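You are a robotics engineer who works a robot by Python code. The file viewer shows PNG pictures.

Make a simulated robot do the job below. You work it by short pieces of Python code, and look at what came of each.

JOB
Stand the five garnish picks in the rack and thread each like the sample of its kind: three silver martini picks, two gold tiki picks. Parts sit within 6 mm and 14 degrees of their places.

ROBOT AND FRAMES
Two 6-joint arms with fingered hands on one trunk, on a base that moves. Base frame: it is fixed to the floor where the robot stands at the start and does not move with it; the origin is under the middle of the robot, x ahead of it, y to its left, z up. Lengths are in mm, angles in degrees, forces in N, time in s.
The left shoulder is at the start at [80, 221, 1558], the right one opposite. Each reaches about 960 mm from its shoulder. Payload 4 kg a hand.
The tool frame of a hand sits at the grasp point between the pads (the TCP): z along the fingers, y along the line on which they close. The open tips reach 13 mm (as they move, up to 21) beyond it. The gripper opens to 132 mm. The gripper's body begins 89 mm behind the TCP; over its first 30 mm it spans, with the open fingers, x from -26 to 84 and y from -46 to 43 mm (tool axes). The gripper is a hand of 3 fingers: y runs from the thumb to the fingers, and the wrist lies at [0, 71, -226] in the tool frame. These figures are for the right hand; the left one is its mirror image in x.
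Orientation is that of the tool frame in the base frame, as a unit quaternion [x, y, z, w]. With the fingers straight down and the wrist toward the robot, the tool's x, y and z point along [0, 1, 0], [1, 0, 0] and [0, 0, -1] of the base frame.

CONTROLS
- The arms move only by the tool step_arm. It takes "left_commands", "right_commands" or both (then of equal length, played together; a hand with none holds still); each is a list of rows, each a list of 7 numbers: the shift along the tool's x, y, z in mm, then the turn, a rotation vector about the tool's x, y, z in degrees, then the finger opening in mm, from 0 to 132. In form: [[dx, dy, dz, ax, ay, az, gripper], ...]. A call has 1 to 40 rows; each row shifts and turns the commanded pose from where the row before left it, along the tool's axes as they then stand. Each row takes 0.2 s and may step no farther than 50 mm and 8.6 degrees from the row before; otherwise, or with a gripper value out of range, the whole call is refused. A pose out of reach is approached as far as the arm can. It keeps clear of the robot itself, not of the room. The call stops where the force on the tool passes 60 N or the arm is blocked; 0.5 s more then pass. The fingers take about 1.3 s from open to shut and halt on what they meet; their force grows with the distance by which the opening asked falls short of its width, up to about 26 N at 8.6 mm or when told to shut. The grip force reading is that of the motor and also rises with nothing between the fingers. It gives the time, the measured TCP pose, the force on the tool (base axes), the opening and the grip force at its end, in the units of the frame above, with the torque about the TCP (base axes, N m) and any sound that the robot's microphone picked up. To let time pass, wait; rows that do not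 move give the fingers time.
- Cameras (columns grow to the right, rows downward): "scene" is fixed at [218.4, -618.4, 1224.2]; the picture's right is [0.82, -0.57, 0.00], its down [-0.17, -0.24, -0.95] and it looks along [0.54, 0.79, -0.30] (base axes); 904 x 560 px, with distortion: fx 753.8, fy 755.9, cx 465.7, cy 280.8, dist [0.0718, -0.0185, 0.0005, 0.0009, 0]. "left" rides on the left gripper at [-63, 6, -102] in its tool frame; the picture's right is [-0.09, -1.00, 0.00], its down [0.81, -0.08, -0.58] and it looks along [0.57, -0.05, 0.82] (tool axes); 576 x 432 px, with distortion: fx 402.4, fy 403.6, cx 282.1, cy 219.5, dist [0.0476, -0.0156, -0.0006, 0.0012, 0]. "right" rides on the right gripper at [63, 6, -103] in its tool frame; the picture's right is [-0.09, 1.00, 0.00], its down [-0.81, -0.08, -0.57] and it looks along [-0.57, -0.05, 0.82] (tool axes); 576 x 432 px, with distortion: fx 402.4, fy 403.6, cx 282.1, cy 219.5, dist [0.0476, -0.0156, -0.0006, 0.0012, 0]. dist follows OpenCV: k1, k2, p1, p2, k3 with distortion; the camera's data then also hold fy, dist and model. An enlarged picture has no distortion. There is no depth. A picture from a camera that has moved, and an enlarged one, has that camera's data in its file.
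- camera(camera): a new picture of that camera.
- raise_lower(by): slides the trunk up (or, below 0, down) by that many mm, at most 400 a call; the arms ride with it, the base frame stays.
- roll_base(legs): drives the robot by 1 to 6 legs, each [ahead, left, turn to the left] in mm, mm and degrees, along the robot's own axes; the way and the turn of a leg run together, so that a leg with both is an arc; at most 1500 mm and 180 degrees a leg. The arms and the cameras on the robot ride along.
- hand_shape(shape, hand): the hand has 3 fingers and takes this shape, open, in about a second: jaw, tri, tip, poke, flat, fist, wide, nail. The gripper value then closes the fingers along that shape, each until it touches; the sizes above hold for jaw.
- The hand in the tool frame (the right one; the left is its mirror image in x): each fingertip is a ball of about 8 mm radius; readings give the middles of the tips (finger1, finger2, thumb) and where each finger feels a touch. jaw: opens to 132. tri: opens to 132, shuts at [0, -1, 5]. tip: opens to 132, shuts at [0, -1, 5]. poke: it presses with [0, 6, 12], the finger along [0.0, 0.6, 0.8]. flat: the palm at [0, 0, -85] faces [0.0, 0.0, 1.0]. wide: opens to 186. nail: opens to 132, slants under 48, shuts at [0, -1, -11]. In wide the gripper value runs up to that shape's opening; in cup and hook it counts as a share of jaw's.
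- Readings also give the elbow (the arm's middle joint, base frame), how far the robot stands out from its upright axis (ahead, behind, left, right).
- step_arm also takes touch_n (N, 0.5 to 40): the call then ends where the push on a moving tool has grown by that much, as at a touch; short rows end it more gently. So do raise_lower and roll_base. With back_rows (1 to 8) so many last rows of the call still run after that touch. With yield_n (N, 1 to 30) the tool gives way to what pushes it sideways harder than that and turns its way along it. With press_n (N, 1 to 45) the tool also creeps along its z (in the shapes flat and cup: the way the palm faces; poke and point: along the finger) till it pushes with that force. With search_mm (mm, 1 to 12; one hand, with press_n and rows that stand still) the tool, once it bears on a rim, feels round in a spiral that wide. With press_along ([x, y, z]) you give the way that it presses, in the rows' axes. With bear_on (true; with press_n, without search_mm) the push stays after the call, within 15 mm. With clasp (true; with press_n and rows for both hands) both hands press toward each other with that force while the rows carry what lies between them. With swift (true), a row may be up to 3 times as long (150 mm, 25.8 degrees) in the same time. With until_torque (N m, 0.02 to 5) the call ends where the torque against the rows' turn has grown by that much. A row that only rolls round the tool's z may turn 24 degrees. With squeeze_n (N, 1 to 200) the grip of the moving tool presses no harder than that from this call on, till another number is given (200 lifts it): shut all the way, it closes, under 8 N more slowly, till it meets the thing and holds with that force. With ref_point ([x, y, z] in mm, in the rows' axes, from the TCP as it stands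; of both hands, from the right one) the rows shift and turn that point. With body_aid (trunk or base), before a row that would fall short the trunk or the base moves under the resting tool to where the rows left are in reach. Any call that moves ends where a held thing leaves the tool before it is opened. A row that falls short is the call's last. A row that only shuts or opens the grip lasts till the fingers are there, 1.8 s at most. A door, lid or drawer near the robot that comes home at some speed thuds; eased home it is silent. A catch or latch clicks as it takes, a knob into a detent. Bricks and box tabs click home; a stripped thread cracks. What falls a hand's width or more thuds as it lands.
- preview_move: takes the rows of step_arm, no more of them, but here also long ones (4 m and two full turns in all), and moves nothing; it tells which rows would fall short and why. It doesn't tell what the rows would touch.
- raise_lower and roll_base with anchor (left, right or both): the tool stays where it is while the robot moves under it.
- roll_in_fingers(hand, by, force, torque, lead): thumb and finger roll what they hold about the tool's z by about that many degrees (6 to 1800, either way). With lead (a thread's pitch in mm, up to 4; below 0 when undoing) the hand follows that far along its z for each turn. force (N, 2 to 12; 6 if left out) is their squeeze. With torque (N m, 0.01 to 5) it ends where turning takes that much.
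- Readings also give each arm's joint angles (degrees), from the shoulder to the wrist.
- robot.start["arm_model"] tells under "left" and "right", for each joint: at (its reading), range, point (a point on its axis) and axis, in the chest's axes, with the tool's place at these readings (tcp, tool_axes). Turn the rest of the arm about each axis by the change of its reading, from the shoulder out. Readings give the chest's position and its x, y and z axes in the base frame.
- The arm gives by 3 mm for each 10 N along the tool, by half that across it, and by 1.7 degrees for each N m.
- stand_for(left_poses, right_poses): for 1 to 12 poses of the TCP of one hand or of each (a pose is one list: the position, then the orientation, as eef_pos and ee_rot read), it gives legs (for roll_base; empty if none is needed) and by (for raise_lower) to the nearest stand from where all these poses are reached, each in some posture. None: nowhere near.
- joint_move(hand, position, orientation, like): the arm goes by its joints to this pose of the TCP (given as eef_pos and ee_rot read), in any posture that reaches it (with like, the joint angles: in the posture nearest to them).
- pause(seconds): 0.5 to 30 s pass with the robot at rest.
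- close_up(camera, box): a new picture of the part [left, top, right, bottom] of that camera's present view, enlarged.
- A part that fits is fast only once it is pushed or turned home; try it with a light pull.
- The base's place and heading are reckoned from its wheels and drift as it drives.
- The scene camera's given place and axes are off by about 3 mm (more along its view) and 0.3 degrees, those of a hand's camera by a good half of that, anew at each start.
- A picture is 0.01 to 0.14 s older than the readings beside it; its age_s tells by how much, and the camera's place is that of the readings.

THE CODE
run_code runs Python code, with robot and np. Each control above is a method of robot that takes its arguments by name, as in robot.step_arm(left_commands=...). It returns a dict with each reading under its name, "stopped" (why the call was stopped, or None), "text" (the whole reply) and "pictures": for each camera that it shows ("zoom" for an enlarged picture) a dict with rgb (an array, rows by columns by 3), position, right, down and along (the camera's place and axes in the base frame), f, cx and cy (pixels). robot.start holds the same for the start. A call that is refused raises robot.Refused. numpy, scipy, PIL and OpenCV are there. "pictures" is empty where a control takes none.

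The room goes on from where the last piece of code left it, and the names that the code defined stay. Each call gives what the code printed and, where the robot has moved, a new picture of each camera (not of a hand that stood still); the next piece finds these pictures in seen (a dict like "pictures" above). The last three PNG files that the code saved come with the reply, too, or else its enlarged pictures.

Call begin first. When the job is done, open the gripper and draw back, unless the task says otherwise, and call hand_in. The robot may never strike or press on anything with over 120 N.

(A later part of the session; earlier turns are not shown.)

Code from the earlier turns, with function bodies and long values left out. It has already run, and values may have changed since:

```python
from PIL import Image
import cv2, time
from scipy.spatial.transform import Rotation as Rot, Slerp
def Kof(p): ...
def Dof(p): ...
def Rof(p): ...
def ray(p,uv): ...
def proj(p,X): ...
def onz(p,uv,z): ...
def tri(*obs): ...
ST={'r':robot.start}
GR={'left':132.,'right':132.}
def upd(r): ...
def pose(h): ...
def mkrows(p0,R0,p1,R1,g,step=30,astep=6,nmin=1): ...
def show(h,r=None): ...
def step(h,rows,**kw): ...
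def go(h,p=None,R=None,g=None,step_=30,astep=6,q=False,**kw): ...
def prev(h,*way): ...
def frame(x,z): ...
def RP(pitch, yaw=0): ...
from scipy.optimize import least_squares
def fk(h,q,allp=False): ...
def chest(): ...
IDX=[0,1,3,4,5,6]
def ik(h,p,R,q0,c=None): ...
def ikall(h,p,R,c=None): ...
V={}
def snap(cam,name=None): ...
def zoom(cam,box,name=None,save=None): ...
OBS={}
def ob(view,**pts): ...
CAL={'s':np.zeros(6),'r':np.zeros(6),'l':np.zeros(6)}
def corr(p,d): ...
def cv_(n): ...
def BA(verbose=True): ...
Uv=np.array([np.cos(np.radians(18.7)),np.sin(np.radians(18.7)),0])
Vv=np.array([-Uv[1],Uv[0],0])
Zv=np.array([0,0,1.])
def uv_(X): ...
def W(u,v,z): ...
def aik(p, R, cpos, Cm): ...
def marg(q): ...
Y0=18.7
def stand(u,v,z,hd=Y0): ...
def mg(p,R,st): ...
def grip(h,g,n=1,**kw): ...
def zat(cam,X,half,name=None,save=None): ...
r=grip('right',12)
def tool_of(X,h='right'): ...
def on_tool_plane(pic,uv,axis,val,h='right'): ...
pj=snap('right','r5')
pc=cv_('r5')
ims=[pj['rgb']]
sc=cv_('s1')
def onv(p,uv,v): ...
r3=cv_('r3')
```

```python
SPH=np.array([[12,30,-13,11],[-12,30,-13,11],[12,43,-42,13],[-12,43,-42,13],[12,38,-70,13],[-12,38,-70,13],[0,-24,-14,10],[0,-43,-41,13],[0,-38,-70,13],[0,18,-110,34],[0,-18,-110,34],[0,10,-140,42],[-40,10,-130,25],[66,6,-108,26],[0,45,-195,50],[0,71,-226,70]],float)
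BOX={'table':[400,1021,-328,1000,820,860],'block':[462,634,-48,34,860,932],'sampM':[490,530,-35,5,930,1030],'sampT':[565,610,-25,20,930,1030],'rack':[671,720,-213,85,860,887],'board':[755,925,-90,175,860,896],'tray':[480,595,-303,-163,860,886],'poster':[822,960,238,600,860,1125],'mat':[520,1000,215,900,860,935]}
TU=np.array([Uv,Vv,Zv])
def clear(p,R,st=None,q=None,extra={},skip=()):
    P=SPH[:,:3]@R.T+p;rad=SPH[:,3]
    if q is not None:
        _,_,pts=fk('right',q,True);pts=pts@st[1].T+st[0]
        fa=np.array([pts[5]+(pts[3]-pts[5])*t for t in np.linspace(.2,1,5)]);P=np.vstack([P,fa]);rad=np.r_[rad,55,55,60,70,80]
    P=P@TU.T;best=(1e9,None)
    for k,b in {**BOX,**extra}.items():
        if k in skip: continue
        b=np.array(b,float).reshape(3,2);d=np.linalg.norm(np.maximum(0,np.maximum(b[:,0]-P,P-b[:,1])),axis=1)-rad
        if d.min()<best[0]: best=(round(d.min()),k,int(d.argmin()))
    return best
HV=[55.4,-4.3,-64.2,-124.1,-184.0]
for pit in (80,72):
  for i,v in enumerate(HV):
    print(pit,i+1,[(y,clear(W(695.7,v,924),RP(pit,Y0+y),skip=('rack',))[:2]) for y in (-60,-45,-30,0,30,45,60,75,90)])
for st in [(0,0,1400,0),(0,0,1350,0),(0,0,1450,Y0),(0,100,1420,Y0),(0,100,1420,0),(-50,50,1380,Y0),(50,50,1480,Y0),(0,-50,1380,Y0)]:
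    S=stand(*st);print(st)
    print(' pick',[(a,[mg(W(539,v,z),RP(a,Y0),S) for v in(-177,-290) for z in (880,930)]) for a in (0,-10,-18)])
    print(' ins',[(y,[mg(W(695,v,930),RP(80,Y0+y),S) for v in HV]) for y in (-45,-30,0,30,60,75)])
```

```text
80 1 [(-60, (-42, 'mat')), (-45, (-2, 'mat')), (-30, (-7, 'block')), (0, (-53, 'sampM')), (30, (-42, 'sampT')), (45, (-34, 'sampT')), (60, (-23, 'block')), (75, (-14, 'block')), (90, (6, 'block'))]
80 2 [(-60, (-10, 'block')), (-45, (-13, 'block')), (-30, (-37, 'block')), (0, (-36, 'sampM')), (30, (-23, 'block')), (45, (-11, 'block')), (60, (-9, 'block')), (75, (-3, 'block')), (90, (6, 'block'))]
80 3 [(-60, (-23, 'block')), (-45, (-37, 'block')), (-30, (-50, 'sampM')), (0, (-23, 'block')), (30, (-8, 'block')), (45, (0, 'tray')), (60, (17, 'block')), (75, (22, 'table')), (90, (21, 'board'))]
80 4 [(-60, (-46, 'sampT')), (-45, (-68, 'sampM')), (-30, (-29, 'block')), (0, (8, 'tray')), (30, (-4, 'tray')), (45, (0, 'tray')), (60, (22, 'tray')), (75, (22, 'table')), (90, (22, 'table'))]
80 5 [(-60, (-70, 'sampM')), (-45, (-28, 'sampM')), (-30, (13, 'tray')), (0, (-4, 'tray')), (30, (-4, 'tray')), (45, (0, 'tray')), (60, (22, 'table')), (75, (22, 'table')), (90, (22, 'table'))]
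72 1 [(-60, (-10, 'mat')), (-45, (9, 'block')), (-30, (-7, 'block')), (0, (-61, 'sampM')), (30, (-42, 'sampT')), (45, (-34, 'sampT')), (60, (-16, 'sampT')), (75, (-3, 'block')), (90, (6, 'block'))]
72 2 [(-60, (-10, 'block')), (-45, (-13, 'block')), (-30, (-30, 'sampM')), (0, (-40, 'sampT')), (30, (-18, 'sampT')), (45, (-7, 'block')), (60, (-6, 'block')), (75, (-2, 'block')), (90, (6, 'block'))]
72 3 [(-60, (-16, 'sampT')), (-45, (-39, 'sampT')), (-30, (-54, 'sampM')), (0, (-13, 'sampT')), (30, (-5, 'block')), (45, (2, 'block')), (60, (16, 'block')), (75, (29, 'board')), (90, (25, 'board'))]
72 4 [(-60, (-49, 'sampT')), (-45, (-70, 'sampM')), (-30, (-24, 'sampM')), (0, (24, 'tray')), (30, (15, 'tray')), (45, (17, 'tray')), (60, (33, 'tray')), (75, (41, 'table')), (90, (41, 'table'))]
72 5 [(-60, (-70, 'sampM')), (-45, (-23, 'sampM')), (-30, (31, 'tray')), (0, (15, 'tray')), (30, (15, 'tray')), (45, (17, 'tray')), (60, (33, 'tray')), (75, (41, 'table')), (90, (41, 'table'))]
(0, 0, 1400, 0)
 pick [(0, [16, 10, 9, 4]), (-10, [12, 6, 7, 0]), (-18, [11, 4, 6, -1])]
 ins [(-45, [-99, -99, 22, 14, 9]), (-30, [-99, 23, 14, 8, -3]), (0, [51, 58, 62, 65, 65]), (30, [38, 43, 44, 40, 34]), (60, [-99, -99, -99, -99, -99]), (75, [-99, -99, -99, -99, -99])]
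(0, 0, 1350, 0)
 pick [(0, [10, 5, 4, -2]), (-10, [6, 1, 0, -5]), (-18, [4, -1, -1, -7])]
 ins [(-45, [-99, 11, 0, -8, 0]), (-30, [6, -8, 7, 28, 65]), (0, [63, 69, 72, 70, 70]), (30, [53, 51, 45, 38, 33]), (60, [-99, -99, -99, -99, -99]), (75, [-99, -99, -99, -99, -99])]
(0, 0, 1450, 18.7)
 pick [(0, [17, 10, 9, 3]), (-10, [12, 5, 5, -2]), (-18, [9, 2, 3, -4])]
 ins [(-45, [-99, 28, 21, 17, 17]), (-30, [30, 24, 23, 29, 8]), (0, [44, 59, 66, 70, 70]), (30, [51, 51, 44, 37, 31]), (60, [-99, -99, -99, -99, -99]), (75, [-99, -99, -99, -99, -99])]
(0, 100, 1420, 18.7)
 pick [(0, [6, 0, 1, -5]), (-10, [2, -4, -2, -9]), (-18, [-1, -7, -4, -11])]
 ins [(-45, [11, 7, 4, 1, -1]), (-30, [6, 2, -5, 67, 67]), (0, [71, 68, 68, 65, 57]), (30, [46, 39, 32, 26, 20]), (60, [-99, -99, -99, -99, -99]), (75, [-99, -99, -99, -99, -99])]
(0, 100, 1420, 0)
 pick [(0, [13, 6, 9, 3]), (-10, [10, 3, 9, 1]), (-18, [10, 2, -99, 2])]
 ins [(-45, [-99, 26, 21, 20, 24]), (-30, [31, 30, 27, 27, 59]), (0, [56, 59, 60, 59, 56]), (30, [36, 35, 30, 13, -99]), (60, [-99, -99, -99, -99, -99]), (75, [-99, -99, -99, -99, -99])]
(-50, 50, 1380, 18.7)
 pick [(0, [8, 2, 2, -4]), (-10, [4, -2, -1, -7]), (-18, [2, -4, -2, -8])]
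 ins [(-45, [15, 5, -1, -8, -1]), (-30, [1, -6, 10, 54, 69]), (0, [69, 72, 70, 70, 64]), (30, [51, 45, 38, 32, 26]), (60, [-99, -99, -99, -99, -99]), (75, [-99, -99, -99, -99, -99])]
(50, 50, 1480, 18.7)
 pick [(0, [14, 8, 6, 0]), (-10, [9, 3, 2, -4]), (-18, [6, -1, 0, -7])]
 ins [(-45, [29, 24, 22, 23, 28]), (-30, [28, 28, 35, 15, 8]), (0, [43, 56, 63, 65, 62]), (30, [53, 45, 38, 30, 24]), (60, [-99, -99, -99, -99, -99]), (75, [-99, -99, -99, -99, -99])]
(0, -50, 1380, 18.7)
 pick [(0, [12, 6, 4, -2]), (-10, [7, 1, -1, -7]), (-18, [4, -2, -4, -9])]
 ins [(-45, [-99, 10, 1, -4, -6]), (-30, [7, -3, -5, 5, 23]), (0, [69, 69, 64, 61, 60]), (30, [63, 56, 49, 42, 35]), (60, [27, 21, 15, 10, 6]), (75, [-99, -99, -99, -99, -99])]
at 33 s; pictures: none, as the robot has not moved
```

```python
for i in (0,1):
    print(i+1,[(y,clear(W(695.7,HV[i],955),RP(80,Y0+y),skip=('rack',))[:2]) for y in (-70,-60,-50,-40,50,60,70,80)])
def qq(p,R,S):
    s=aik(p,R,*S); return np.round(s[0][IDX]).astype(int).tolist() if s else None
for u,v in [(30,50),(60,0),(100,-30)]:
    print('stand',u,v)
    for z in (1587,1540,1480):
        S=stand(u,v,z);print(z,' pick',[qq(W(539,vv,879),RP(-10,Y0),S) for vv in(-177,-290)])
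    for z in (1480,1420,1360):
        S=stand(u,v,z);print(z,' neg',qq(W(695,HV[0],955),RP(80,Y0-45),S),qq(W(695,HV[1],955),RP(80,Y0-55),S),'0',qq(W(695,HV[3],924),RP(80,Y0),S),' pos',qq(W(695,HV[0],955),RP(80,Y0+70),S),qq(W(695,HV[2],924),RP(80,Y0+55),S),qq(W(695,HV[3],924),RP(80,Y0+70),S))
```

```text
1 [(-70, (-11, 'mat')), (-60, (-11, 'mat')), (-50, (2, 'mat')), (-40, (12, 'block')), (50, (-32, 'sampT')), (60, (-17, 'sampT')), (70, (1, 'sampT')), (80, (15, 'block'))]
2 [(-70, (-1, 'mat')), (-60, (6, 'block')), (-50, (-1, 'sampT')), (-40, (-6, 'sampT')), (50, (1, 'sampT')), (60, (14, 'sampT')), (70, (18, 'block')), (80, (20, 'block'))]
stand 30 50
1587  pick [[9, 21, 50, 38, -88, 77], [22, 29, 37, 33, -91, 65]]
1540  pick [[9, 17, 63, 38, -96, 84], [22, 23, 54, 34, -101, 72]]
1480  pick [[9, 15, 76, 39, -105, 91], [22, 21, 69, 36, -111, 79]]
1480  neg [-41, 28, 37, -103, -47, -147] [-37, 29, 37, -100, -52, -149] 0 [3, 3, 69, 98, -44, -12]  pos None None None
1420  neg [-41, 22, 58, -89, -45, -168] [-37, 22, 58, -88, -51, -167] 0 [3, -1, 83, 87, -43, 4]  pos [0, 45, 18, 73, -105, -24] [12, 31, 38, 76, -104, -17] None
1360  neg [-41, 20, 71, -78, -47, 177] [-37, 20, 71, -79, -53, 178] 0 [3, -2, 95, 76, -45, 18]  pos [0, 35, 48, 79, -110, -4] [12, 26, 58, 80, -107, -3] None
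stand 60 0
1587  pick [[3, 14, 60, 39, -87, 84], [17, 18, 54, 35, -94, 72]]
1540  pick [[3, 11, 72, 39, -94, 90], [17, 14, 67, 36, -102, 78]]
1480  pick [[3, 10, 84, 40, -103, 96], [17, 13, 80, 38, -111, 84]]
1480  neg [-47, 33, 29, -102, -53, -144] [-44, 32, 31, -98, -58, -147] 0 [-5, -2, 74, 102, -36, -13]  pos None [7, 31, 26, 76, -97, -28] None
1420  neg [-47, 25, 54, -89, -51, -165] [-44, 24, 55, -88, -58, -166] 0 [-5, -5, 88, 87, -35, 5]  pos [-5, 32, 41, 78, -103, -12] [7, 21, 54, 79, -100, -10] None
1360  neg [-47, 23, 68, -80, -53, 180] [-44, 22, 69, -81, -59, -179] 0 [-5, -7, 99, 73, -37, 22]  pos [-5, 28, 59, 81, -105, 1] [7, 18, 69, 82, -102, 2] [14, 33, 45, 73, -121, -12]
stand 100 -30
1587  pick [[-1, 6, 70, 40, -87, 88], [15, 9, 67, 36, -96, 76]]
1540  pick [[-1, 4, 81, 40, -93, 94], [15, 6, 78, 37, -103, 81]]
1480  pick [[-1, 3, 92, 41, -101, 100], [15, 5, 89, 39, -111, 88]]
1480  neg [-53, 32, 31, -98, -58, -146] [-49, 30, 35, -94, -63, -149] 0 [-11, -8, 80, 106, -30, -16]  pos [-8, 31, 33, 78, -97, -21] [4, 18, 48, 79, -96, -19] None
1420  neg [-53, 24, 55, -88, -57, -166] [-49, 23, 57, -87, -63, -166] 0 [-11, -11, 93, 87, -29, 5]  pos [-8, 24, 56, 80, -100, -6] [4, 13, 66, 81, -98, -6] [12, 28, 44, 71, -117, -19]
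1360  neg [-53, 22, 68, -81, -58, -179] [-49, 21, 70, -81, -64, -179] 0 [-11, -12, 104, 70, -31, 25]  pos [-8, 21, 69, 82, -102, 6] [4, 11, 79, 82, -100, 5] [12, 23, 61, 78, -121, -4]
at 33 s; pictures: none, as the robot has not moved
```

```python
print(onz(cv_('r4'),(245,258),250),onz(cv_('r4'),(315,320),250),uv_(onz(cv_('r4'),(312,174),0)))
pl,Rl=pose('left')
Rl2=Rot.from_euler('z',45,degrees=True).as_matrix()@Rl
prev('left',(pl+[0,0,100],Rl))
prev('left',(pl+[0,0,100],Rl),(pl+[-30,0,200],Rot.from_euler('y',-25,degrees=True).as_matrix()@Rl),([300,560,1200],Rot.from_euler('z',30,degrees=True).as_matrix()@Rot.from_euler('y',-50,degrees=True).as_matrix()@Rl))
```

```text
[251.04 -30.9  250.  ] [ 153.61 -227.59  250.  ] [ 441.23 -290.31    0.  ]
left hand would fall short: row 1, 2 (row 1: joint 3 at its end (1 is at the shoulder); short by 48.0 mm and 0.0 degrees; no clear posture reaches the last pose from here; it does with the base 450.0 mm ahead and 0.0 to the left; it does with the tool turned by [21.0, -21.0, 0.0] degrees about the base axes; with body_aid the robot looks for a place from which the rows are in reach)
left fingertips at the last pose, as now bent (base frame): [[568.0, 566.0, 1037.0], [568.0, 590.0, 1037.0], [419.0, 578.0, 1038.0]]
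left hand would fall short: row 1, 2, 3, 4, 5, 6, 7 (row 1: joint 3 at its end (1 is at the shoulder); short by 48.0 mm and 0.0 degrees; no clear posture reaches the last pose from here; it does with the base -300.0 mm ahead and 0.0 to the left; it does with the tool turned by [11.0, -6.0, 8.0] degrees about the base axes; with body_aid the robot looks for a place from which the rows are in reach)
left fingertips at the last pose, as now bent (base frame): [[349.0, 573.0, 1255.0], [337.0, 594.0, 1255.0], [259.0, 535.0, 1142.0]]
at 33 s; pictures: scene
```

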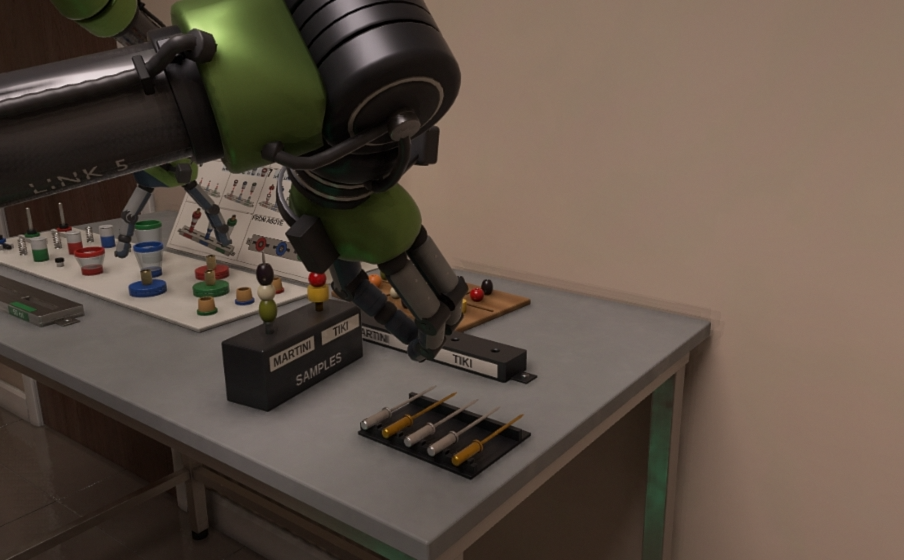

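```python
c,C=chest();qa=np.array(ST['r']['left_joint angles'])
for qb in ([42,18,0,80,-22,-85,-30],[45,15,0,90,-22,-80,-30]):
    qb=np.array(qb,float)
    for t in np.linspace(0,1,7):
        P,R=fk('left',qa+(qb-qa)*t);P=c+C@P;R=C@R
        print(round(t,2),uv_(P),uv_(P+R@[0,74,13]),uv_(P+R@[0,-75,13]))
    print()
```

```text
0.0 [653.01 391.96 942.05] [723.1  368.18 929.15] [582.   416.05 928.95]
0.17 [680.17 409.55 933.61] [751.66 386.87 929.02] [611.13 433.53 912.33]
0.33 [700.18 425.63 934.4 ] [771.95 403.72 938.14] [634.14 449.93 905.39]
0.5 [712.64 439.69 944.39] [783.63 418.16 956.33] [650.52 464.77 908.24]
0.67 [717.27 451.24 963.38] [786.44 429.66 983.25] [659.9  477.54 920.82]
0.83 [713.9  459.77 991.08] [ 780.31  437.68 1018.43] [662.   487.76 942.95]
1.0 [ 702.51  464.83 1027.03] [ 765.27  441.77 1061.3 ] [656.65 494.96 974.28]

0.0 [653.01 391.96 942.05] [723.1  368.18 929.15] [582.   416.05 928.95]
0.17 [687.53 417.01 936.12] [759.21 394.63 933.67] [619.13 440.93 912.8 ]
0.33 [712.49 440.55 943.15] [784.03 419.01 951.08] [648.27 465.02 910.42]
0.5 [727.01 461.48 962.87] [796.78 440.14 980.81] [668.33 487.26 921.81]
0.67 [730.47 478.69 994.71] [ 796.97  456.8  1022.  ] [678.45 506.58 946.65]
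0.83 [ 722.51  491.09 1037.84] [ 784.41  467.86 1073.53] [677.98 521.84 984.31]
1.0 [ 703.04  497.63 1091.16] [ 759.26  472.25 1134.06] [ 666.55  531.95 1033.85]
at 33 s; pictures: none, as the robot has not moved
```

```python
pl,Rl=pose('left');P0,_=fk('left',qa);off=pl-(c+C@P0)
qb,e,m=ik('left',pl+[0,0,40]-off,Rl,[36,40,0,45,-22,-100,-30]);print(qb,e,m)
zs=[]
for t in np.linspace(0,1,6):
    P,R=fk('left',qa+(qb-qa)*t);P=c+C@P+off;zs.append(P[2]);print(uv_(P))
if min(zs)>pl[2]-6 and e<1:
    r=upd(robot.joint_move(hand='left',position=list(pl+[0,0,40]),orientation=list(Rot.from_matrix(Rl).as_quat()),like=list(qb)));show('left')
    pl,Rl=pose('left')
    RL2=Rot.from_euler('z',30,degrees=True).as_matrix()@Rot.from_euler('y',-45,degrees=True).as_matrix()@Rl
    prev('left',(pl+[0,0,60],Rot.from_euler('y',-12,degrees=True).as_matrix()@Rl),([330,560,1200],RL2))
```

```text
[  36.5    40.55    0.     40.45  -24.59 -113.34  -39.83] 2.3656257144327106e-14 1.6599226507858447
[654.98 390.52 939.  ]
[659.99 393.18 943.9 ]
[662.5  394.55 950.46]
[662.51 394.59 958.58]
[660.   393.26 968.14]
[654.98 390.52 979.  ]
left t 34.7 pos [496.8 580.7 977.7] x [-0.  1. -0.] z [-0. -0. -1.] F [0.3, -0.2, 0.9] w 132.0 gf 0.1 J [36.6, 40.7, 0.0, 39.7, -24.4, -112.5, -39.5]  
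left hand would fall short: row 1, 2, 3, 4 (row 1: joint 5 at its end (1 is at the shoulder); short by 47.0 mm and 9.0 degrees; no clear posture reaches the last pose from here; it does with the base -212.0 mm ahead and -212.0 to the left; it does with the tool turned by [12.0, -5.0, 7.0] degrees about the base axes; with body_aid the robot looks for a place from which the rows are in reach)
left fingertips at the last pose, as now bent (base frame): [[383.0, 577.0, 1250.0], [371.0, 598.0, 1250.0], [285.0, 534.0, 1146.0]]
at 35 s; pictures: scene, left
```

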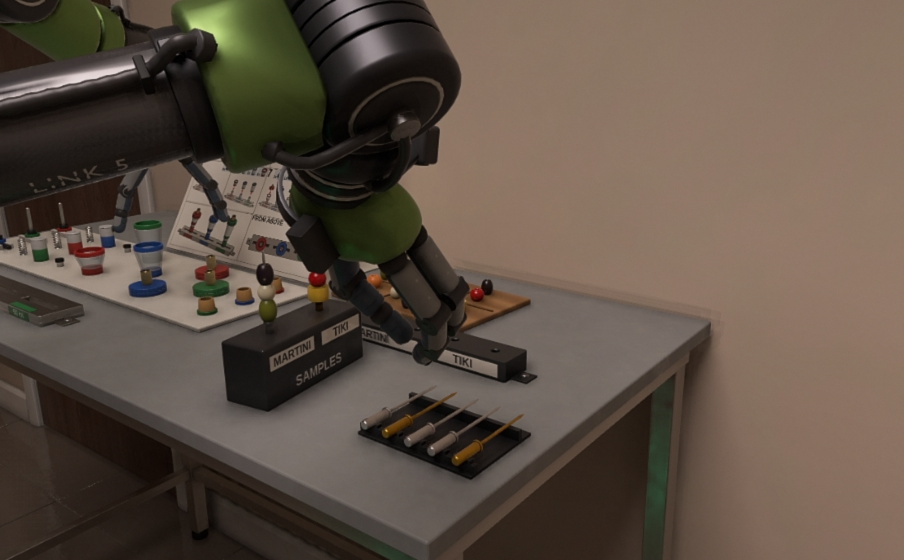

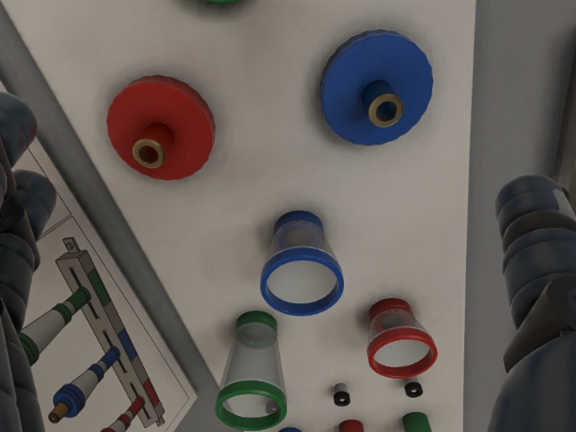

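```python
def jpath(h,qb,n=12):
    c,C=chest();qa=np.array(ST['r'][h+'_joint angles']);P0,R0=fk(h,qa);p,R=pose(h);off=p-(c+C@P0);dR=R@(C@R0).T;out=[]
    for t in np.linspace(0,1,n+1)[1:]:
        P,RR=fk(h,qa+(np.array(qb,float)-qa)*t);out.append((c+C@P+off,dR@C@RR))
    return out
def follow(h,way,g=None,step_=35,astep=7,dry=False,**kw):
    p0,R0=pose(h);rows=[];g=GR[h] if g is None else g
    for p,R in way:
        p=np.array(p,float);rows+=mkrows(p0,R0,p,R,g,step_,astep);p0,R0=p,R
    if dry:
        t=robot.preview_move(**{h+'_commands':rows[:40]})['text'];print(len(rows),t.split('\n')[0]);return t.startswith('every')
    r=step(h,rows,**kw);show(h);return r
way=jpath('left',[45,-5,0,125,-24,-100,-40],8)
for P,R in way: print(uv_(P),uv_(P+R@[0,74,13]),uv_(P+R@[0,-75,13]))
follow('left',way,dry=True)
```

```text
[658.13 401.73 975.65] [729.35 378.73 969.08] [588.56 425.81 956.28]
[655.   411.19 979.86] [726.7  388.75 980.  ] [587.66 435.65 954.14]
[647.38 418.88 990.35] [718.87 396.74 997.09] [582.88 444.05 958.72]
[ 635.36  424.56 1007.09] [ 705.95  402.44 1020.24] [574.24 450.76 970.04]
[ 619.05  427.99 1029.98] [ 688.12  405.58 1049.26] [561.78 455.57 988.09]
[ 598.6   428.96 1058.85] [ 665.58  405.94 1083.91] [ 545.58  458.26 1012.74]
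[ 574.23  427.29 1093.45] [ 638.61  403.32 1123.87] [ 525.76  458.63 1043.81]
[ 546.18  422.82 1133.49] [ 607.51  397.57 1168.78] [ 502.49  456.51 1081.04]
11 every row is in reach
at 35 s; pictures: scene
```

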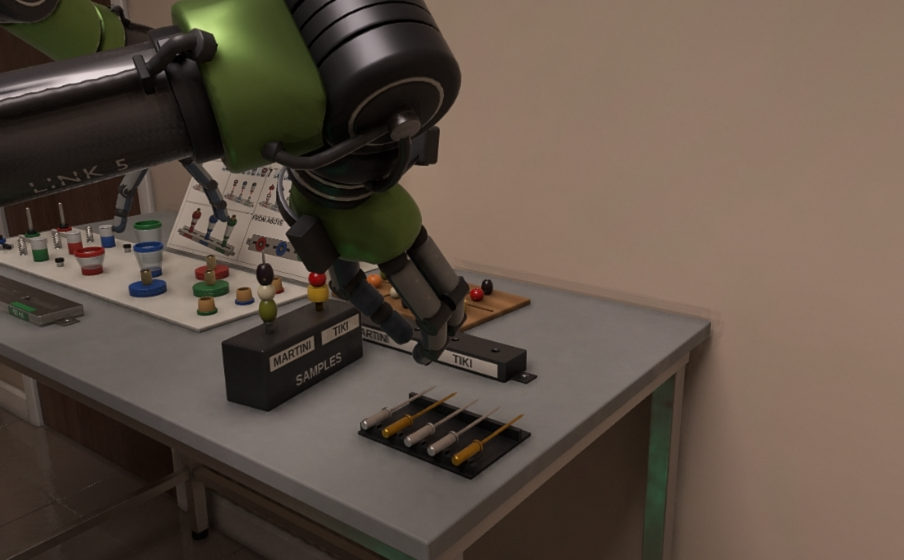

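```python
upd(robot.raise_lower(by=25))
follow('left',jpath('left',[45,-5,0,125,-24,-100,-40],8))
way=jpath('left',[58,-22,0,135,-24,-85,-40],6)
for P,R in way: print(uv_(P),uv_(P+R@[0,74,13]),uv_(P+R@[0,-75,13]))
if follow('left',way,dry=True): follow('left',way,g=30)
print(ST['r']['stands out'],ST['r']['left_elbow']);show('right')
```

```text
left t 39.4 pos [ 379.2  576.1 1157.6] x [-0.22  0.84  0.5 ] z [ 0.57  0.52 -0.64] F [0.3, -0.3, 0.1] w 132.0 gf 0.1 J [45.2, -5.0, 0.0, 125.2, -24.1, -100.2, -40.2]  
[ 524.79  432.55 1154.3 ] [ 586.27  408.28 1190.02] [ 480.96  466.06 1101.85]
[ 505.56  439.67 1151.93] [ 567.1   416.12 1188.04] [ 461.69  473.1  1099.48]
[ 486.32  445.49 1150.48] [ 547.9   422.65 1186.97] [ 442.39  478.87 1098.04]
[ 467.18  450.04 1149.95] [ 528.79  427.89 1186.81] [ 423.17  483.39 1097.55]
[ 448.24  453.37 1150.34] [ 509.89  431.88 1187.54] [ 404.14  486.69 1098.  ]
[ 429.6   455.53 1151.63] [ 491.27  434.69 1189.15] [ 385.39  488.84 1099.37]
6 every row is in reach
left t 41.3 pos [ 261.2  567.7 1152. ] x [-0.33  0.74  0.59] z [ 0.52  0.66 -0.54] F [-0.2, 0.0, -1.1] w 32.9 gf 0.0 J [57.9, -22.3, 0.0, 135.0, -24.0, -84.5, -40.0]  
[511.0, 290.0, 590.0, 332.0] [24.5, 128.7, 1222.8]
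right t 41.3 pos [ 481.9 -169.7 1052.8] x [0.82 0.28 0.5 ] z [ 0.47  0.17 -0.86] F [-1.2, -0.4, 0.7] w 11.4 gf 0.0 J [9.7, -8.9, 0.0, 112.4, 49.1, -97.2, 59.5]
at 41 s; pictures: scene, right, left
```

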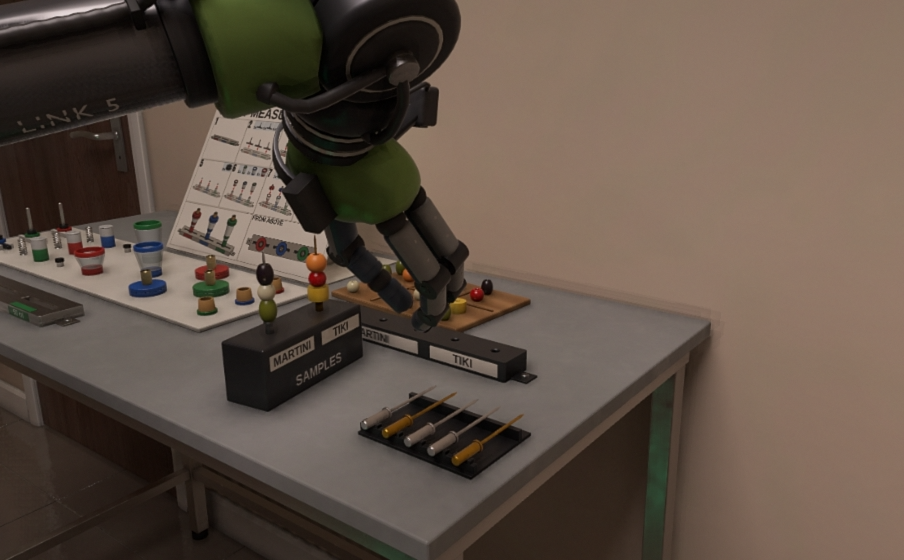

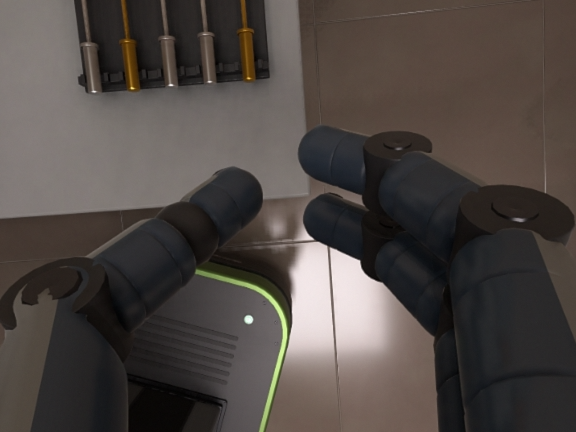

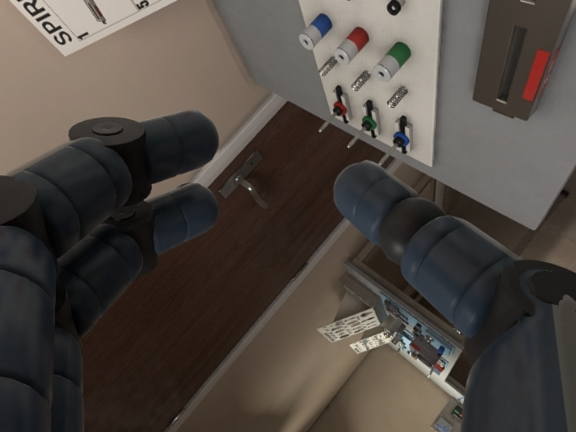

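```python
print(ST['r']['right_fingertips'])
r=upd(robot.roll_base(legs=[[0,0,21],[90,-12,0]]));print(r['stopped'],r['robot x, y, heading'],r['chest position'],r['right_fingertips']);show('right');print(uv_(pose('right')[0]))
snap('right','r6')
```

```text
[[12.8, 13.9, 5.1], [-11.9, 13.7, 5.1], [-0.1, -15.1, 4.7]]
None [89.0, 19.1, 20.0] [87.5, 19.7, 1580.4] [[12.8, 13.9, 5.1], [-11.9, 13.7, 5.1], [-0.1, -15.1, 4.7]]
right t 44.5 pos [ 596.9   25.3 1053.6] x [0.67 0.54 0.5 ] z [ 0.39  0.32 -0.86] F [-0.4, 0.6, -0.3] w 11.4 gf 0.0 J [9.7, -9.0, 0.0, 112.4, 49.1, -97.2, 59.5]  
[ 573.5  -167.41 1053.6 ]
at 44 s; pictures: scene, right, left
```

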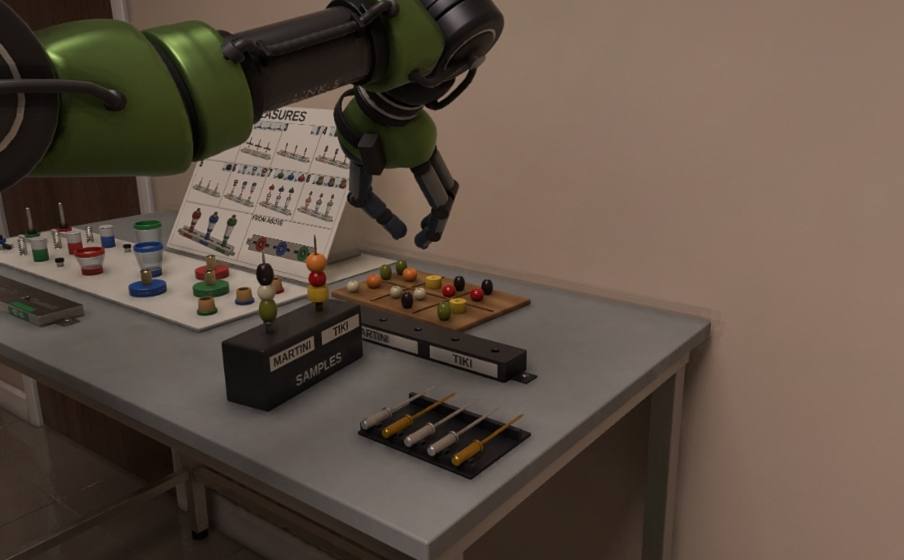

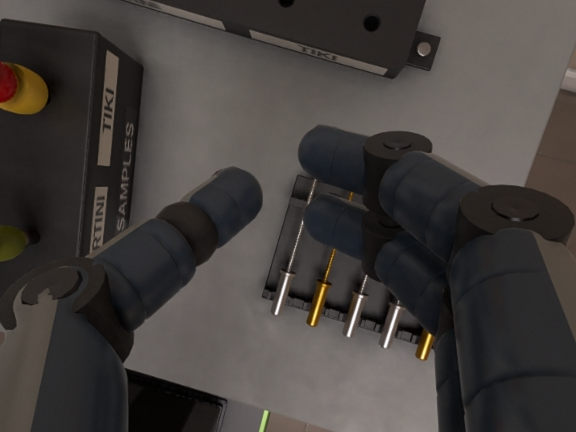

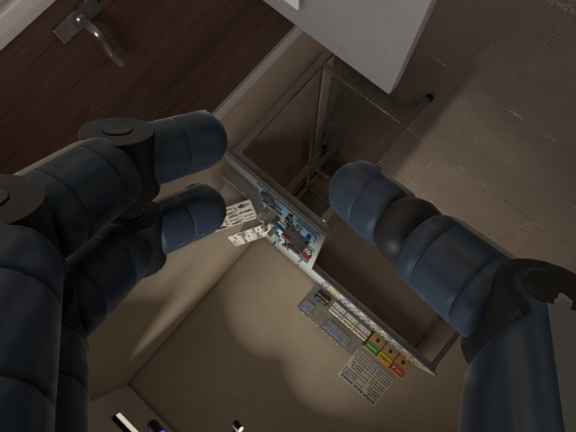

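```python
go('right',W(560,-235,1000),RP(35,Y0),g=110)
zat('right',W(535,-233,879),75,'r7a','a.png')
go('right',W(545,-235,950),RP(0,Y0))
zat('right',W(535,-233,879),70,'r8a','b.png')
go('right',W(670,-154,1000),RP(60,Y0))
zat('right',W(696,-154,887),40,'r9a','c.png')
```

```text
right t 46.8 pos [607.9 -44.5 999.5] x [0.77 0.27 0.57] z [ 0.54  0.18 -0.82] F [-0.5, -1.3, -0.1] w 109.2 gf 0.1 J [18.5, -17.3, 0.0, 109.1, 49.4, -77.9, 54.8]  
right t 48.6 pos [591.5 -43.5 950.2] x [ 0.95  0.32 -0.  ] z [-0.  0. -1.] F [-0.2, -0.1, 0.6] w 109.2 gf 0.0 J [12.9, -0.7, 0.0, 92.1, 39.8, -98.3, 82.2]  
right t 51.5 pos [ 685.5   67.6 1000.6] x [0.47 0.16 0.87] z [ 0.82  0.28 -0.49] F [-0.3, 0.1, 0.0] w 109.2 gf 0.1 J [1.1, -10.9, 0.0, 91.3, 67.7, -43.6, 29.9]
at 51 s; pictures: scene, right, a.png, b.png, c.png
```

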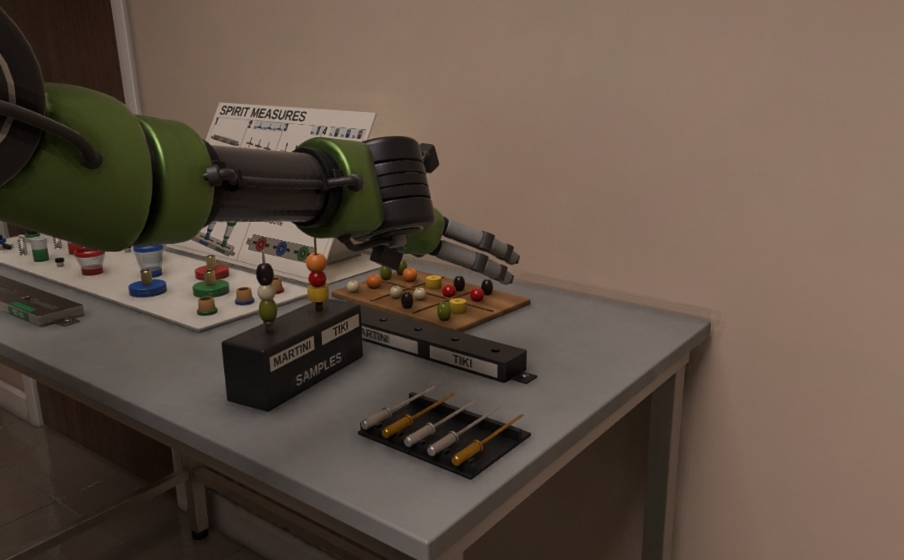

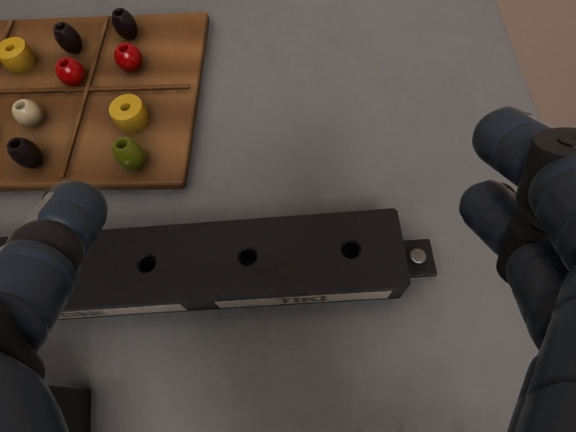

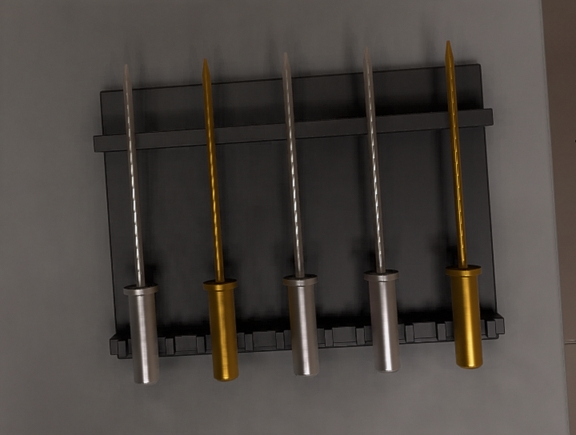

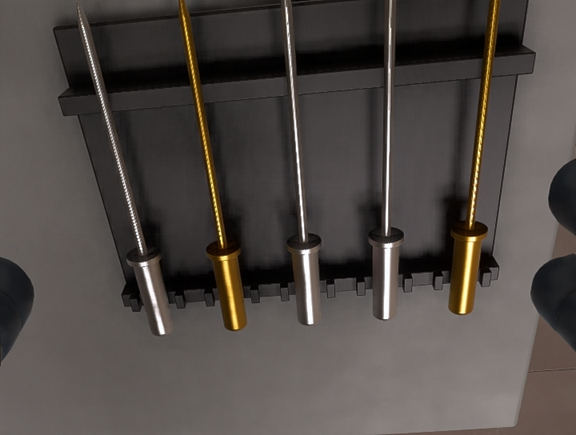

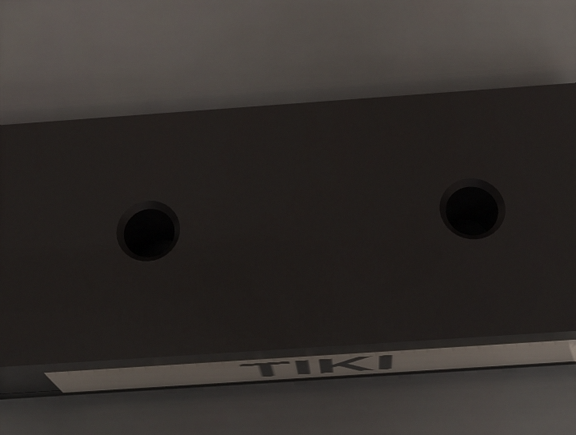

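```python
zoom('right',[0,0,240,180],'r9b','a.png')
way=[(W(680,-100,1040),RP(60,Y0+25)),(W(695,-20,1040),RP(65,Y0+60))]
if follow('right',way,dry=True):
    follow('right',way)
    snap('right','r10');zat('right',W(696,-4,887),70,'r10a','b.png')
print(ST['r']['chest position'])
```

```text
10 every row is in reach
right t 54.1 pos [ 663.3  202.7 1038.4] x [0.08 0.42 0.9 ] z [ 0.18  0.89 -0.43] F [0.0, -0.6, -0.6] w 109.3 gf 0.1 J [1.9, 17.0, 0.0, 62.8, 68.5, -99.0, 2.8]  
[90.0, 20.0, 1581.4]
at 54 s; pictures: scene, right, a.png, b.png
```

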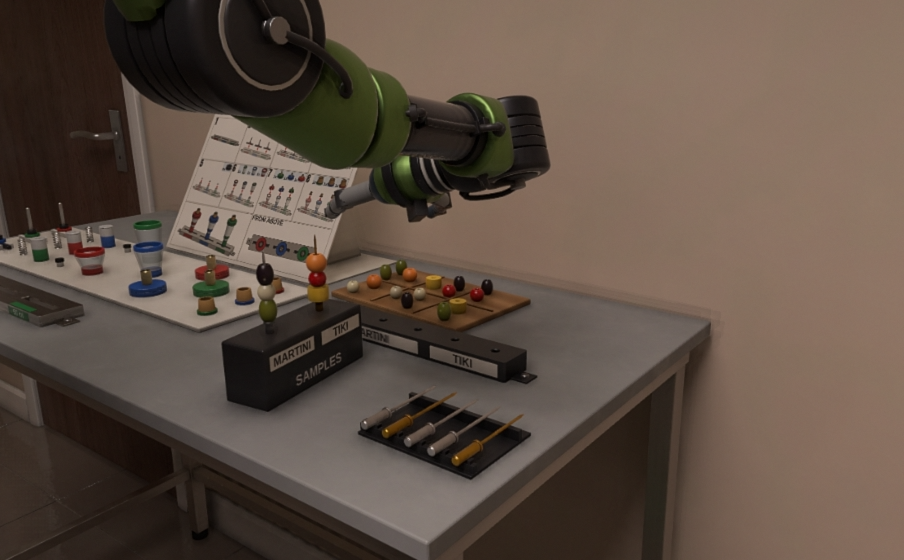

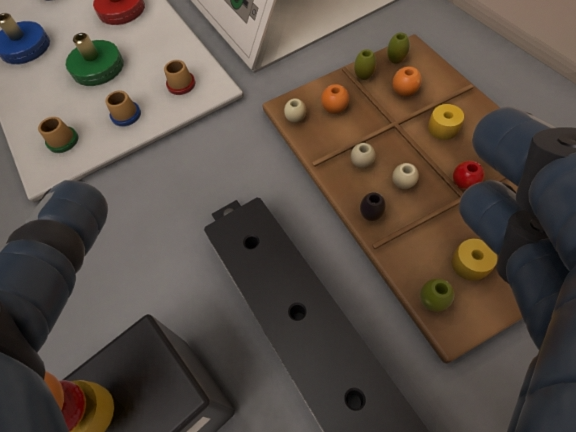

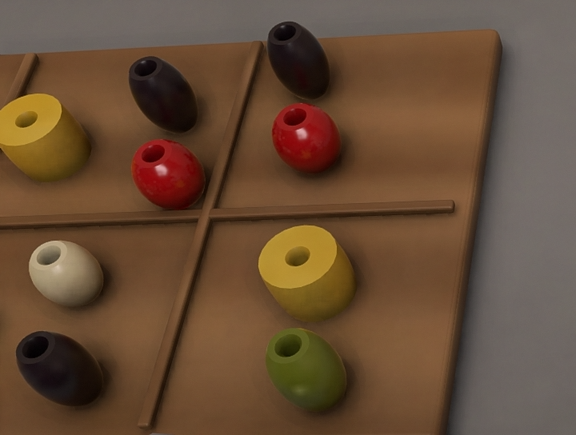

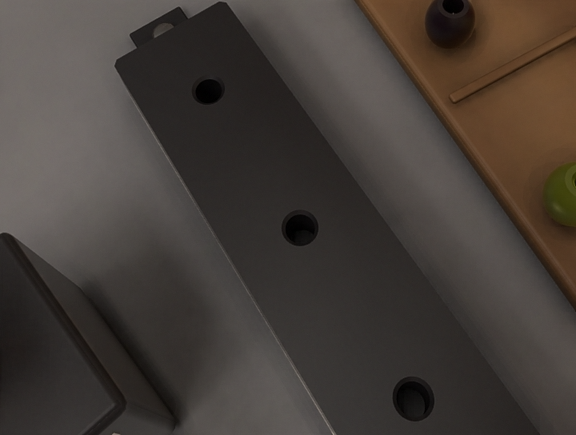

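```python
zoom('right',[260,20,500,200],'r10b','a.png');zoom('right',[330,170,530,320],'r10c','b.png');zoom('scene',[320,110,560,260],'s10','c.png');P10=pose('right')
```

```text
at 54 s; pictures: a.png, b.png, c.png
```

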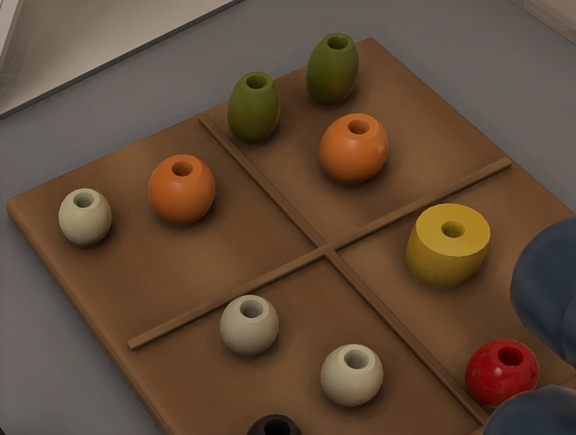

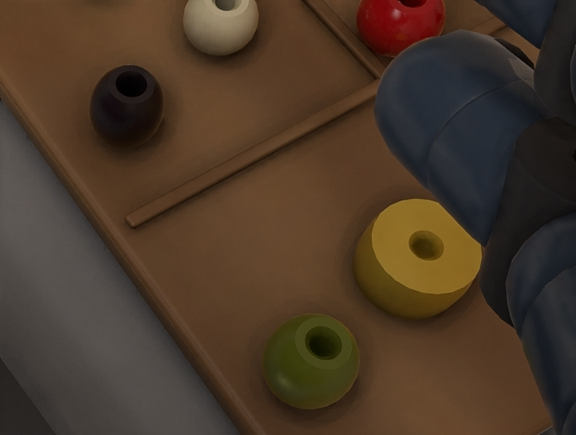

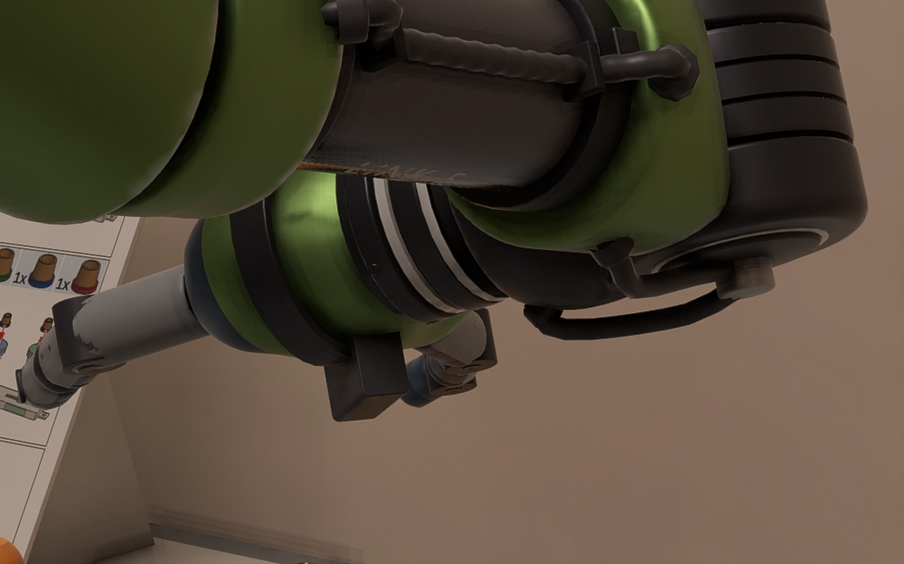

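```python
ob('r9a',H4=(148.5,230.5),H5=(472.5,208.5))
ob('r9b',B1=(144.5,68),B2=(283.5,31.5),C1=(152.5,153.5),C2=(294.5,117),P1=(26,119.5),P2=(297.5,256.5),W3=(48.5,254.5),B3=(34.5,346),G3=(287.5,346))
ob('r10a',H1=(208,89.5),H2=(300,227.5),H3=(413.5,398.5))
ob('r10b',G1=(338,42.5),G2=(257,81.5),O1=(359,127),O2=(182.5,168.5),W1=(84,200),W2=(251.5,308.5),W3=(355.5,359),P1=(452.5,229.5),C1=(510.5,356))
ob('r10c',B3=(131,84),P2=(426,245),G3=(323.5,343))
ob('r7a',t1=(205,58),t4=(448,39),cL=(101,91),cR=(480,65),rL=(93.5,136.5),rR=(492,109))
ob('r8a',cL=(54,28),rL=(59,96.5),rR=(535,52.5))
ob('rz1',cL=(72,181),cR=(394,32),rL=(78,224),rR=(413,73))
ob('sz1',rL=(303,124),rR=(800,292))
OBS['rL'].pop();OBS['rR'].pop()
EP={v:0 for v in V}
for v in ['r6','r7a','r8a','r9a','r9b','r10','r10a','r10b','r10c']: EP[v]=1
CUR=1; ET={0:np.zeros(3)}   # planar transform of an older epoch into the current frame
def ept(pos,R,t):
    Rz=Rot.from_euler('z',t[2],degrees=True).as_matrix();c0=np.array([700,100,0.]);return Rz@(pos-c0)+c0+[t[0],t[1],0],Rz@R
def epo(n): return 0 if n[0]=='s' else EP.get(n,CUR)
def fix(p,n):
    q=corr(p,CAL[n[0]]);e=epo(n)
    if e!=CUR:
        q['position'],R=ept(q['position'],Rof(q),ET[e]);q['right'],q['down'],q['along']=R.T
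    return q
def cv_(n): return fix(V[n],n)
def BA(verbose=True):
    key=lambda v:tuple(np.round(V[v]['position']))
    names=[k for k in OBS if len({key(v) for v,_ in OBS[k]})>1]
    keys=sorted({key(v) for k in names for v,_ in OBS[k] if v[0]!='s'});eps=sorted(ET)
    X0=np.array([tri(*[(cv_(v),uv) for v,uv in OBS[k]])[0] for k in names])
    views=sorted({v for k in names for v,_ in OBS[k]});nk=len(keys);o1=18+3*len(eps);o2=o1+6*nk
    lab=[(k,v) for k in names for v,_ in OBS[k]]
    N=np.array([cv2.undistortPoints(np.array([[uv]],float),Kof(V[v]),Dof(V[v]))[0,0] for k in names for v,uv in OBS[k]])
    pi=np.array([names.index(k) for k,v in lab]);vi=np.array([views.index(v) for k,v in lab]);ff=np.array([V[v]['f'] for k,v in lab])[:,None];RV={v:Rof(V[v]) for v in views}
    def f(x,det=False):
        cal={'s':x[:6],'r':x[6:12],'l':x[12:18]};et=x[18:o1].reshape(-1,3);pv=x[o1:o2].reshape(-1,6);X=x[o2:].reshape(-1,3);Ps=[];Rs=[]
        for v in views:
            d=cal[v[0]]+(pv[keys.index(key(v))] if v[0]!='s' else 0)
            R=RV[v];P,R=V[v]['position']+R@d[:3],R@Rot.from_rotvec(d[3:],degrees=True).as_matrix()
            if epo(v)!=CUR: P,R=ept(P,R,et[eps.index(epo(v))])
            Ps.append(P);Rs.append(R)
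        c=np.einsum('ni,nij->nj',X[pi]-np.array(Ps)[vi],np.array(Rs)[vi]);res=(c[:,:2]/c[:,2:]-N)*ff/.7
        if det: return res*.7
        return np.r_[res.ravel(),x[:6]/[3,3,6,.3,.3,.3],x[6:12]/[1.7,1.7,3,.17,.17,.17],x[12:18]/[1.7,1.7,3,.17,.17,.17],(et/[30,30,3]).ravel(),(pv/[.3,.3,.3,.08,.08,.08]).ravel()]
    s=least_squares(f,np.r_[CAL['s'],CAL['r'],CAL['l'],np.ravel([ET[e] for e in eps]),np.zeros(6*nk),X0.ravel()],loss='soft_l1',f_scale=2.5)
    CAL['s'],CAL['r'],CAL['l']=s.x[:6],s.x[6:12],s.x[12:18]
    for i,e in enumerate(eps): ET[e]=s.x[18+3*i:21+3*i]
    X=s.x[o2:].reshape(-1,3);res=f(s.x,True);sd=np.sqrt(np.diag(np.linalg.inv(s.jac.T@s.jac)))
    if verbose:
        print('cal',CAL,ET,'\nsd',sd[:12],'\nrms',res.std(),[(l,r) for l,r in zip(lab,res) if np.abs(r).max()>2]);print(s.x[o1:o2].reshape(-1,6))
        for i,k in enumerate(names): print(k,uv_(X[i]),sd[o2+3*i:][:3])
    return dict(zip(names,X))
PT=BA()
```

```text
cal {'s': array([ 0.28, -4.44,  4.48,  0.29, -0.16,  0.2 ]), 'r': array([-0.73, -1.88,  0.35,  0.04,  0.25,  0.12]), 'l': array([-0.,  0.,  0.,  0., -0.,  0.])} {0: array([ 0.48, -3.37, -0.29])} 
sd [1.66 1.59 3.21 0.11 0.1  0.15 0.58 0.73 1.09 0.11 0.09 0.1 ] 
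rms 0.3055120426066061 []
[[ 0.36 -0.04  0.06  0.02  0.12  0.  ]
 [-0.14 -0.    0.1   0.01 -0.04 -0.06]
 [-0.23  0.04  0.12 -0.05 -0.01  0.02]
 [-0.   -0.04 -0.07  0.01 -0.    0.01]
 [-0.15 -0.03  0.   -0.02 -0.03  0.05]
 [ 0.1  -0.32 -0.14  0.12  0.04 -0.01]
 [ 0.06  0.35 -0.08 -0.06 -0.01  0.01]]
e0 [ 482.28 -178.36  878.63] [0.63 0.75 1.08]
e1 [ 481.36 -206.87  878.93] [0.65 0.72 1.07]
e2 [ 481.49 -234.84  878.89] [0.68 0.71 1.07]
e3 [ 481.39 -262.71  878.81] [0.72 0.74 1.07]
e4 [ 480.94 -291.1   879.08] [0.76 0.78 1.08]
t1 [ 592.85 -208.41  879.13] [0.83 0.78 1.06]
t4 [ 592.85 -291.96  878.97] [0.96 0.77 1.09]
G1 [909.96 146.7  895.31] [1.29 1.61 1.45]
G2 [873.37 148.04 895.76] [1.17 1.51 1.4 ]
O1 [889.57 110.91 891.85] [1.2  1.39 1.38]
O2 [828.03 131.76 892.22] [1.03 1.33 1.33]
P1 [884.95  58.4  887.65] [1.16 1.18 1.32]
P2 [815.2  -41.37 888.13] [0.97 0.82 1.18]
B1 [895.4   16.34 893.95] [1.2  1.11 1.31]
B2 [905.13 -29.07 894.14] [1.25 1.05 1.31]
B3 [786.02  27.57 894.2 ] [0.88 0.9  1.17]
C1 [861.06   9.76 889.93] [1.09 1.   1.26]
C2 [870.58 -34.8  890.05] [1.13 0.96 1.26]
W1 [793.96 143.02 888.89] [0.96 1.29 1.31]
W2 [810.86  70.58 888.83] [0.96 1.07 1.24]
W3 [824.07  35.99 889.08] [0.98 0.99 1.22]
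G3 [776.99 -46.8  896.32] [0.86 0.75 1.13]
H2 [696.86  -7.23 887.17] [0.7  0.7  1.08]
H3 [696.46 -67.17 887.21] [0.69 0.64 1.05]
H4 [ 695.97 -127.13  887.25] [0.71 0.66 1.05]
H1 [697.23  51.86 888.41] [0.75 1.48 3.09]
H5 [ 695.38 -187.1   887.48] [0.76 0.73 1.06]
cL [ 585.84 -167.87  867.78] [0.77 1.12 1.72]
cR [ 584.87 -305.37  866.11] [1.04 0.81 1.97]
rL [ 569.04 -167.04  877.86] [0.71 1.05 1.54]
rR [ 567.93 -305.59  876.36] [0.95 0.81 1.23]
at 54 s; pictures: none, as the robot has not moved
```

```python
for uv in [(335,419),(372,418),(408,392),(326,368)]:
    print(uv,[on_tool_plane(cv_('s10'),uv,1,y) for y in (-20,0,20)])
for uv in [(463,267),(219,282),(300,277),(381,272),(140,287)]: print('collar',uv_(onz(cv_('r7a'),uv,879)))
for uv in [(470,227),(223,247),(303,239),(385,234),(143,254)]: print('collar',uv_(onz(cv_('r8a'),uv,879)))
GA=-12;TIP=np.array([0,0,4.0])
def pickpose(u,v,z,yaw=18.3):
    R=RP(GA,yaw);return W(u,v,z)-R@TIP,R
pg,Rg=pickpose(539.5,-291.5,879)
way=[(W(660,-130,1040),RP(55,Y0+25)),(W(570,-260,1000),RP(20,Y0)),(pg+[0,0,45],Rg)]
if follow('right',way+[(pg,Rg)],dry=True):
    follow('right',way,g=11);grip('right',11,3)
    zat('scene',pg+[0,0,20],50,save='a.png')
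```

```text
(335, 419) [array([ -50.22,  -20.  , -140.61]), array([-37.75,   0.  , -82.72]), array([-25.28,  20.  , -24.83])]
(372, 418) [array([ -57.45,  -20.  , -170.89]), array([ -45.54,    0.  , -115.36]), array([-33.63,  20.  , -59.83])]
(408, 392) [array([ -58.07,  -20.  , -201.54]), array([ -46.21,    0.  , -148.4 ]), array([-34.35,  20.  , -95.26])]
(326, 368) [array([ -35.39,  -20.  , -140.41]), array([-21.76,   0.  , -82.51]), array([ -8.13,  20.  , -24.61])]
collar [ 514.85 -290.4   879.  ]
collar [ 515.21 -206.54  879.  ]
collar [ 515.1  -234.68  879.  ]
collar [ 514.98 -262.52  879.  ]
collar [ 515.29 -178.8   879.  ]
collar [ 514.95 -291.56  879.  ]
collar [ 515.12 -207.86  879.  ]
collar [ 515.65 -235.42  879.  ]
collar [ 514.96 -263.17  879.  ]
collar [ 514.98 -179.91  879.  ]
20 every row is in reach
right t 58.3 pos [ 606.1 -103.1  926.4] x [ 0.93  0.31 -0.21] z [-0.2  -0.06 -0.98] F [0.0, -0.9, -1.0] w 9.9 gf 0.0 J [19.8, 8.7, 0.0, 76.2, 36.2, -106.2, 80.2]  
w 9.9 gf 0.0 tips [[11.8, 12.4, 6.5], [-12.1, 12.7, 5.1], [0.3, -13.9, 4.0]] {} None
at 59 s; pictures: scene, right, a.png
```

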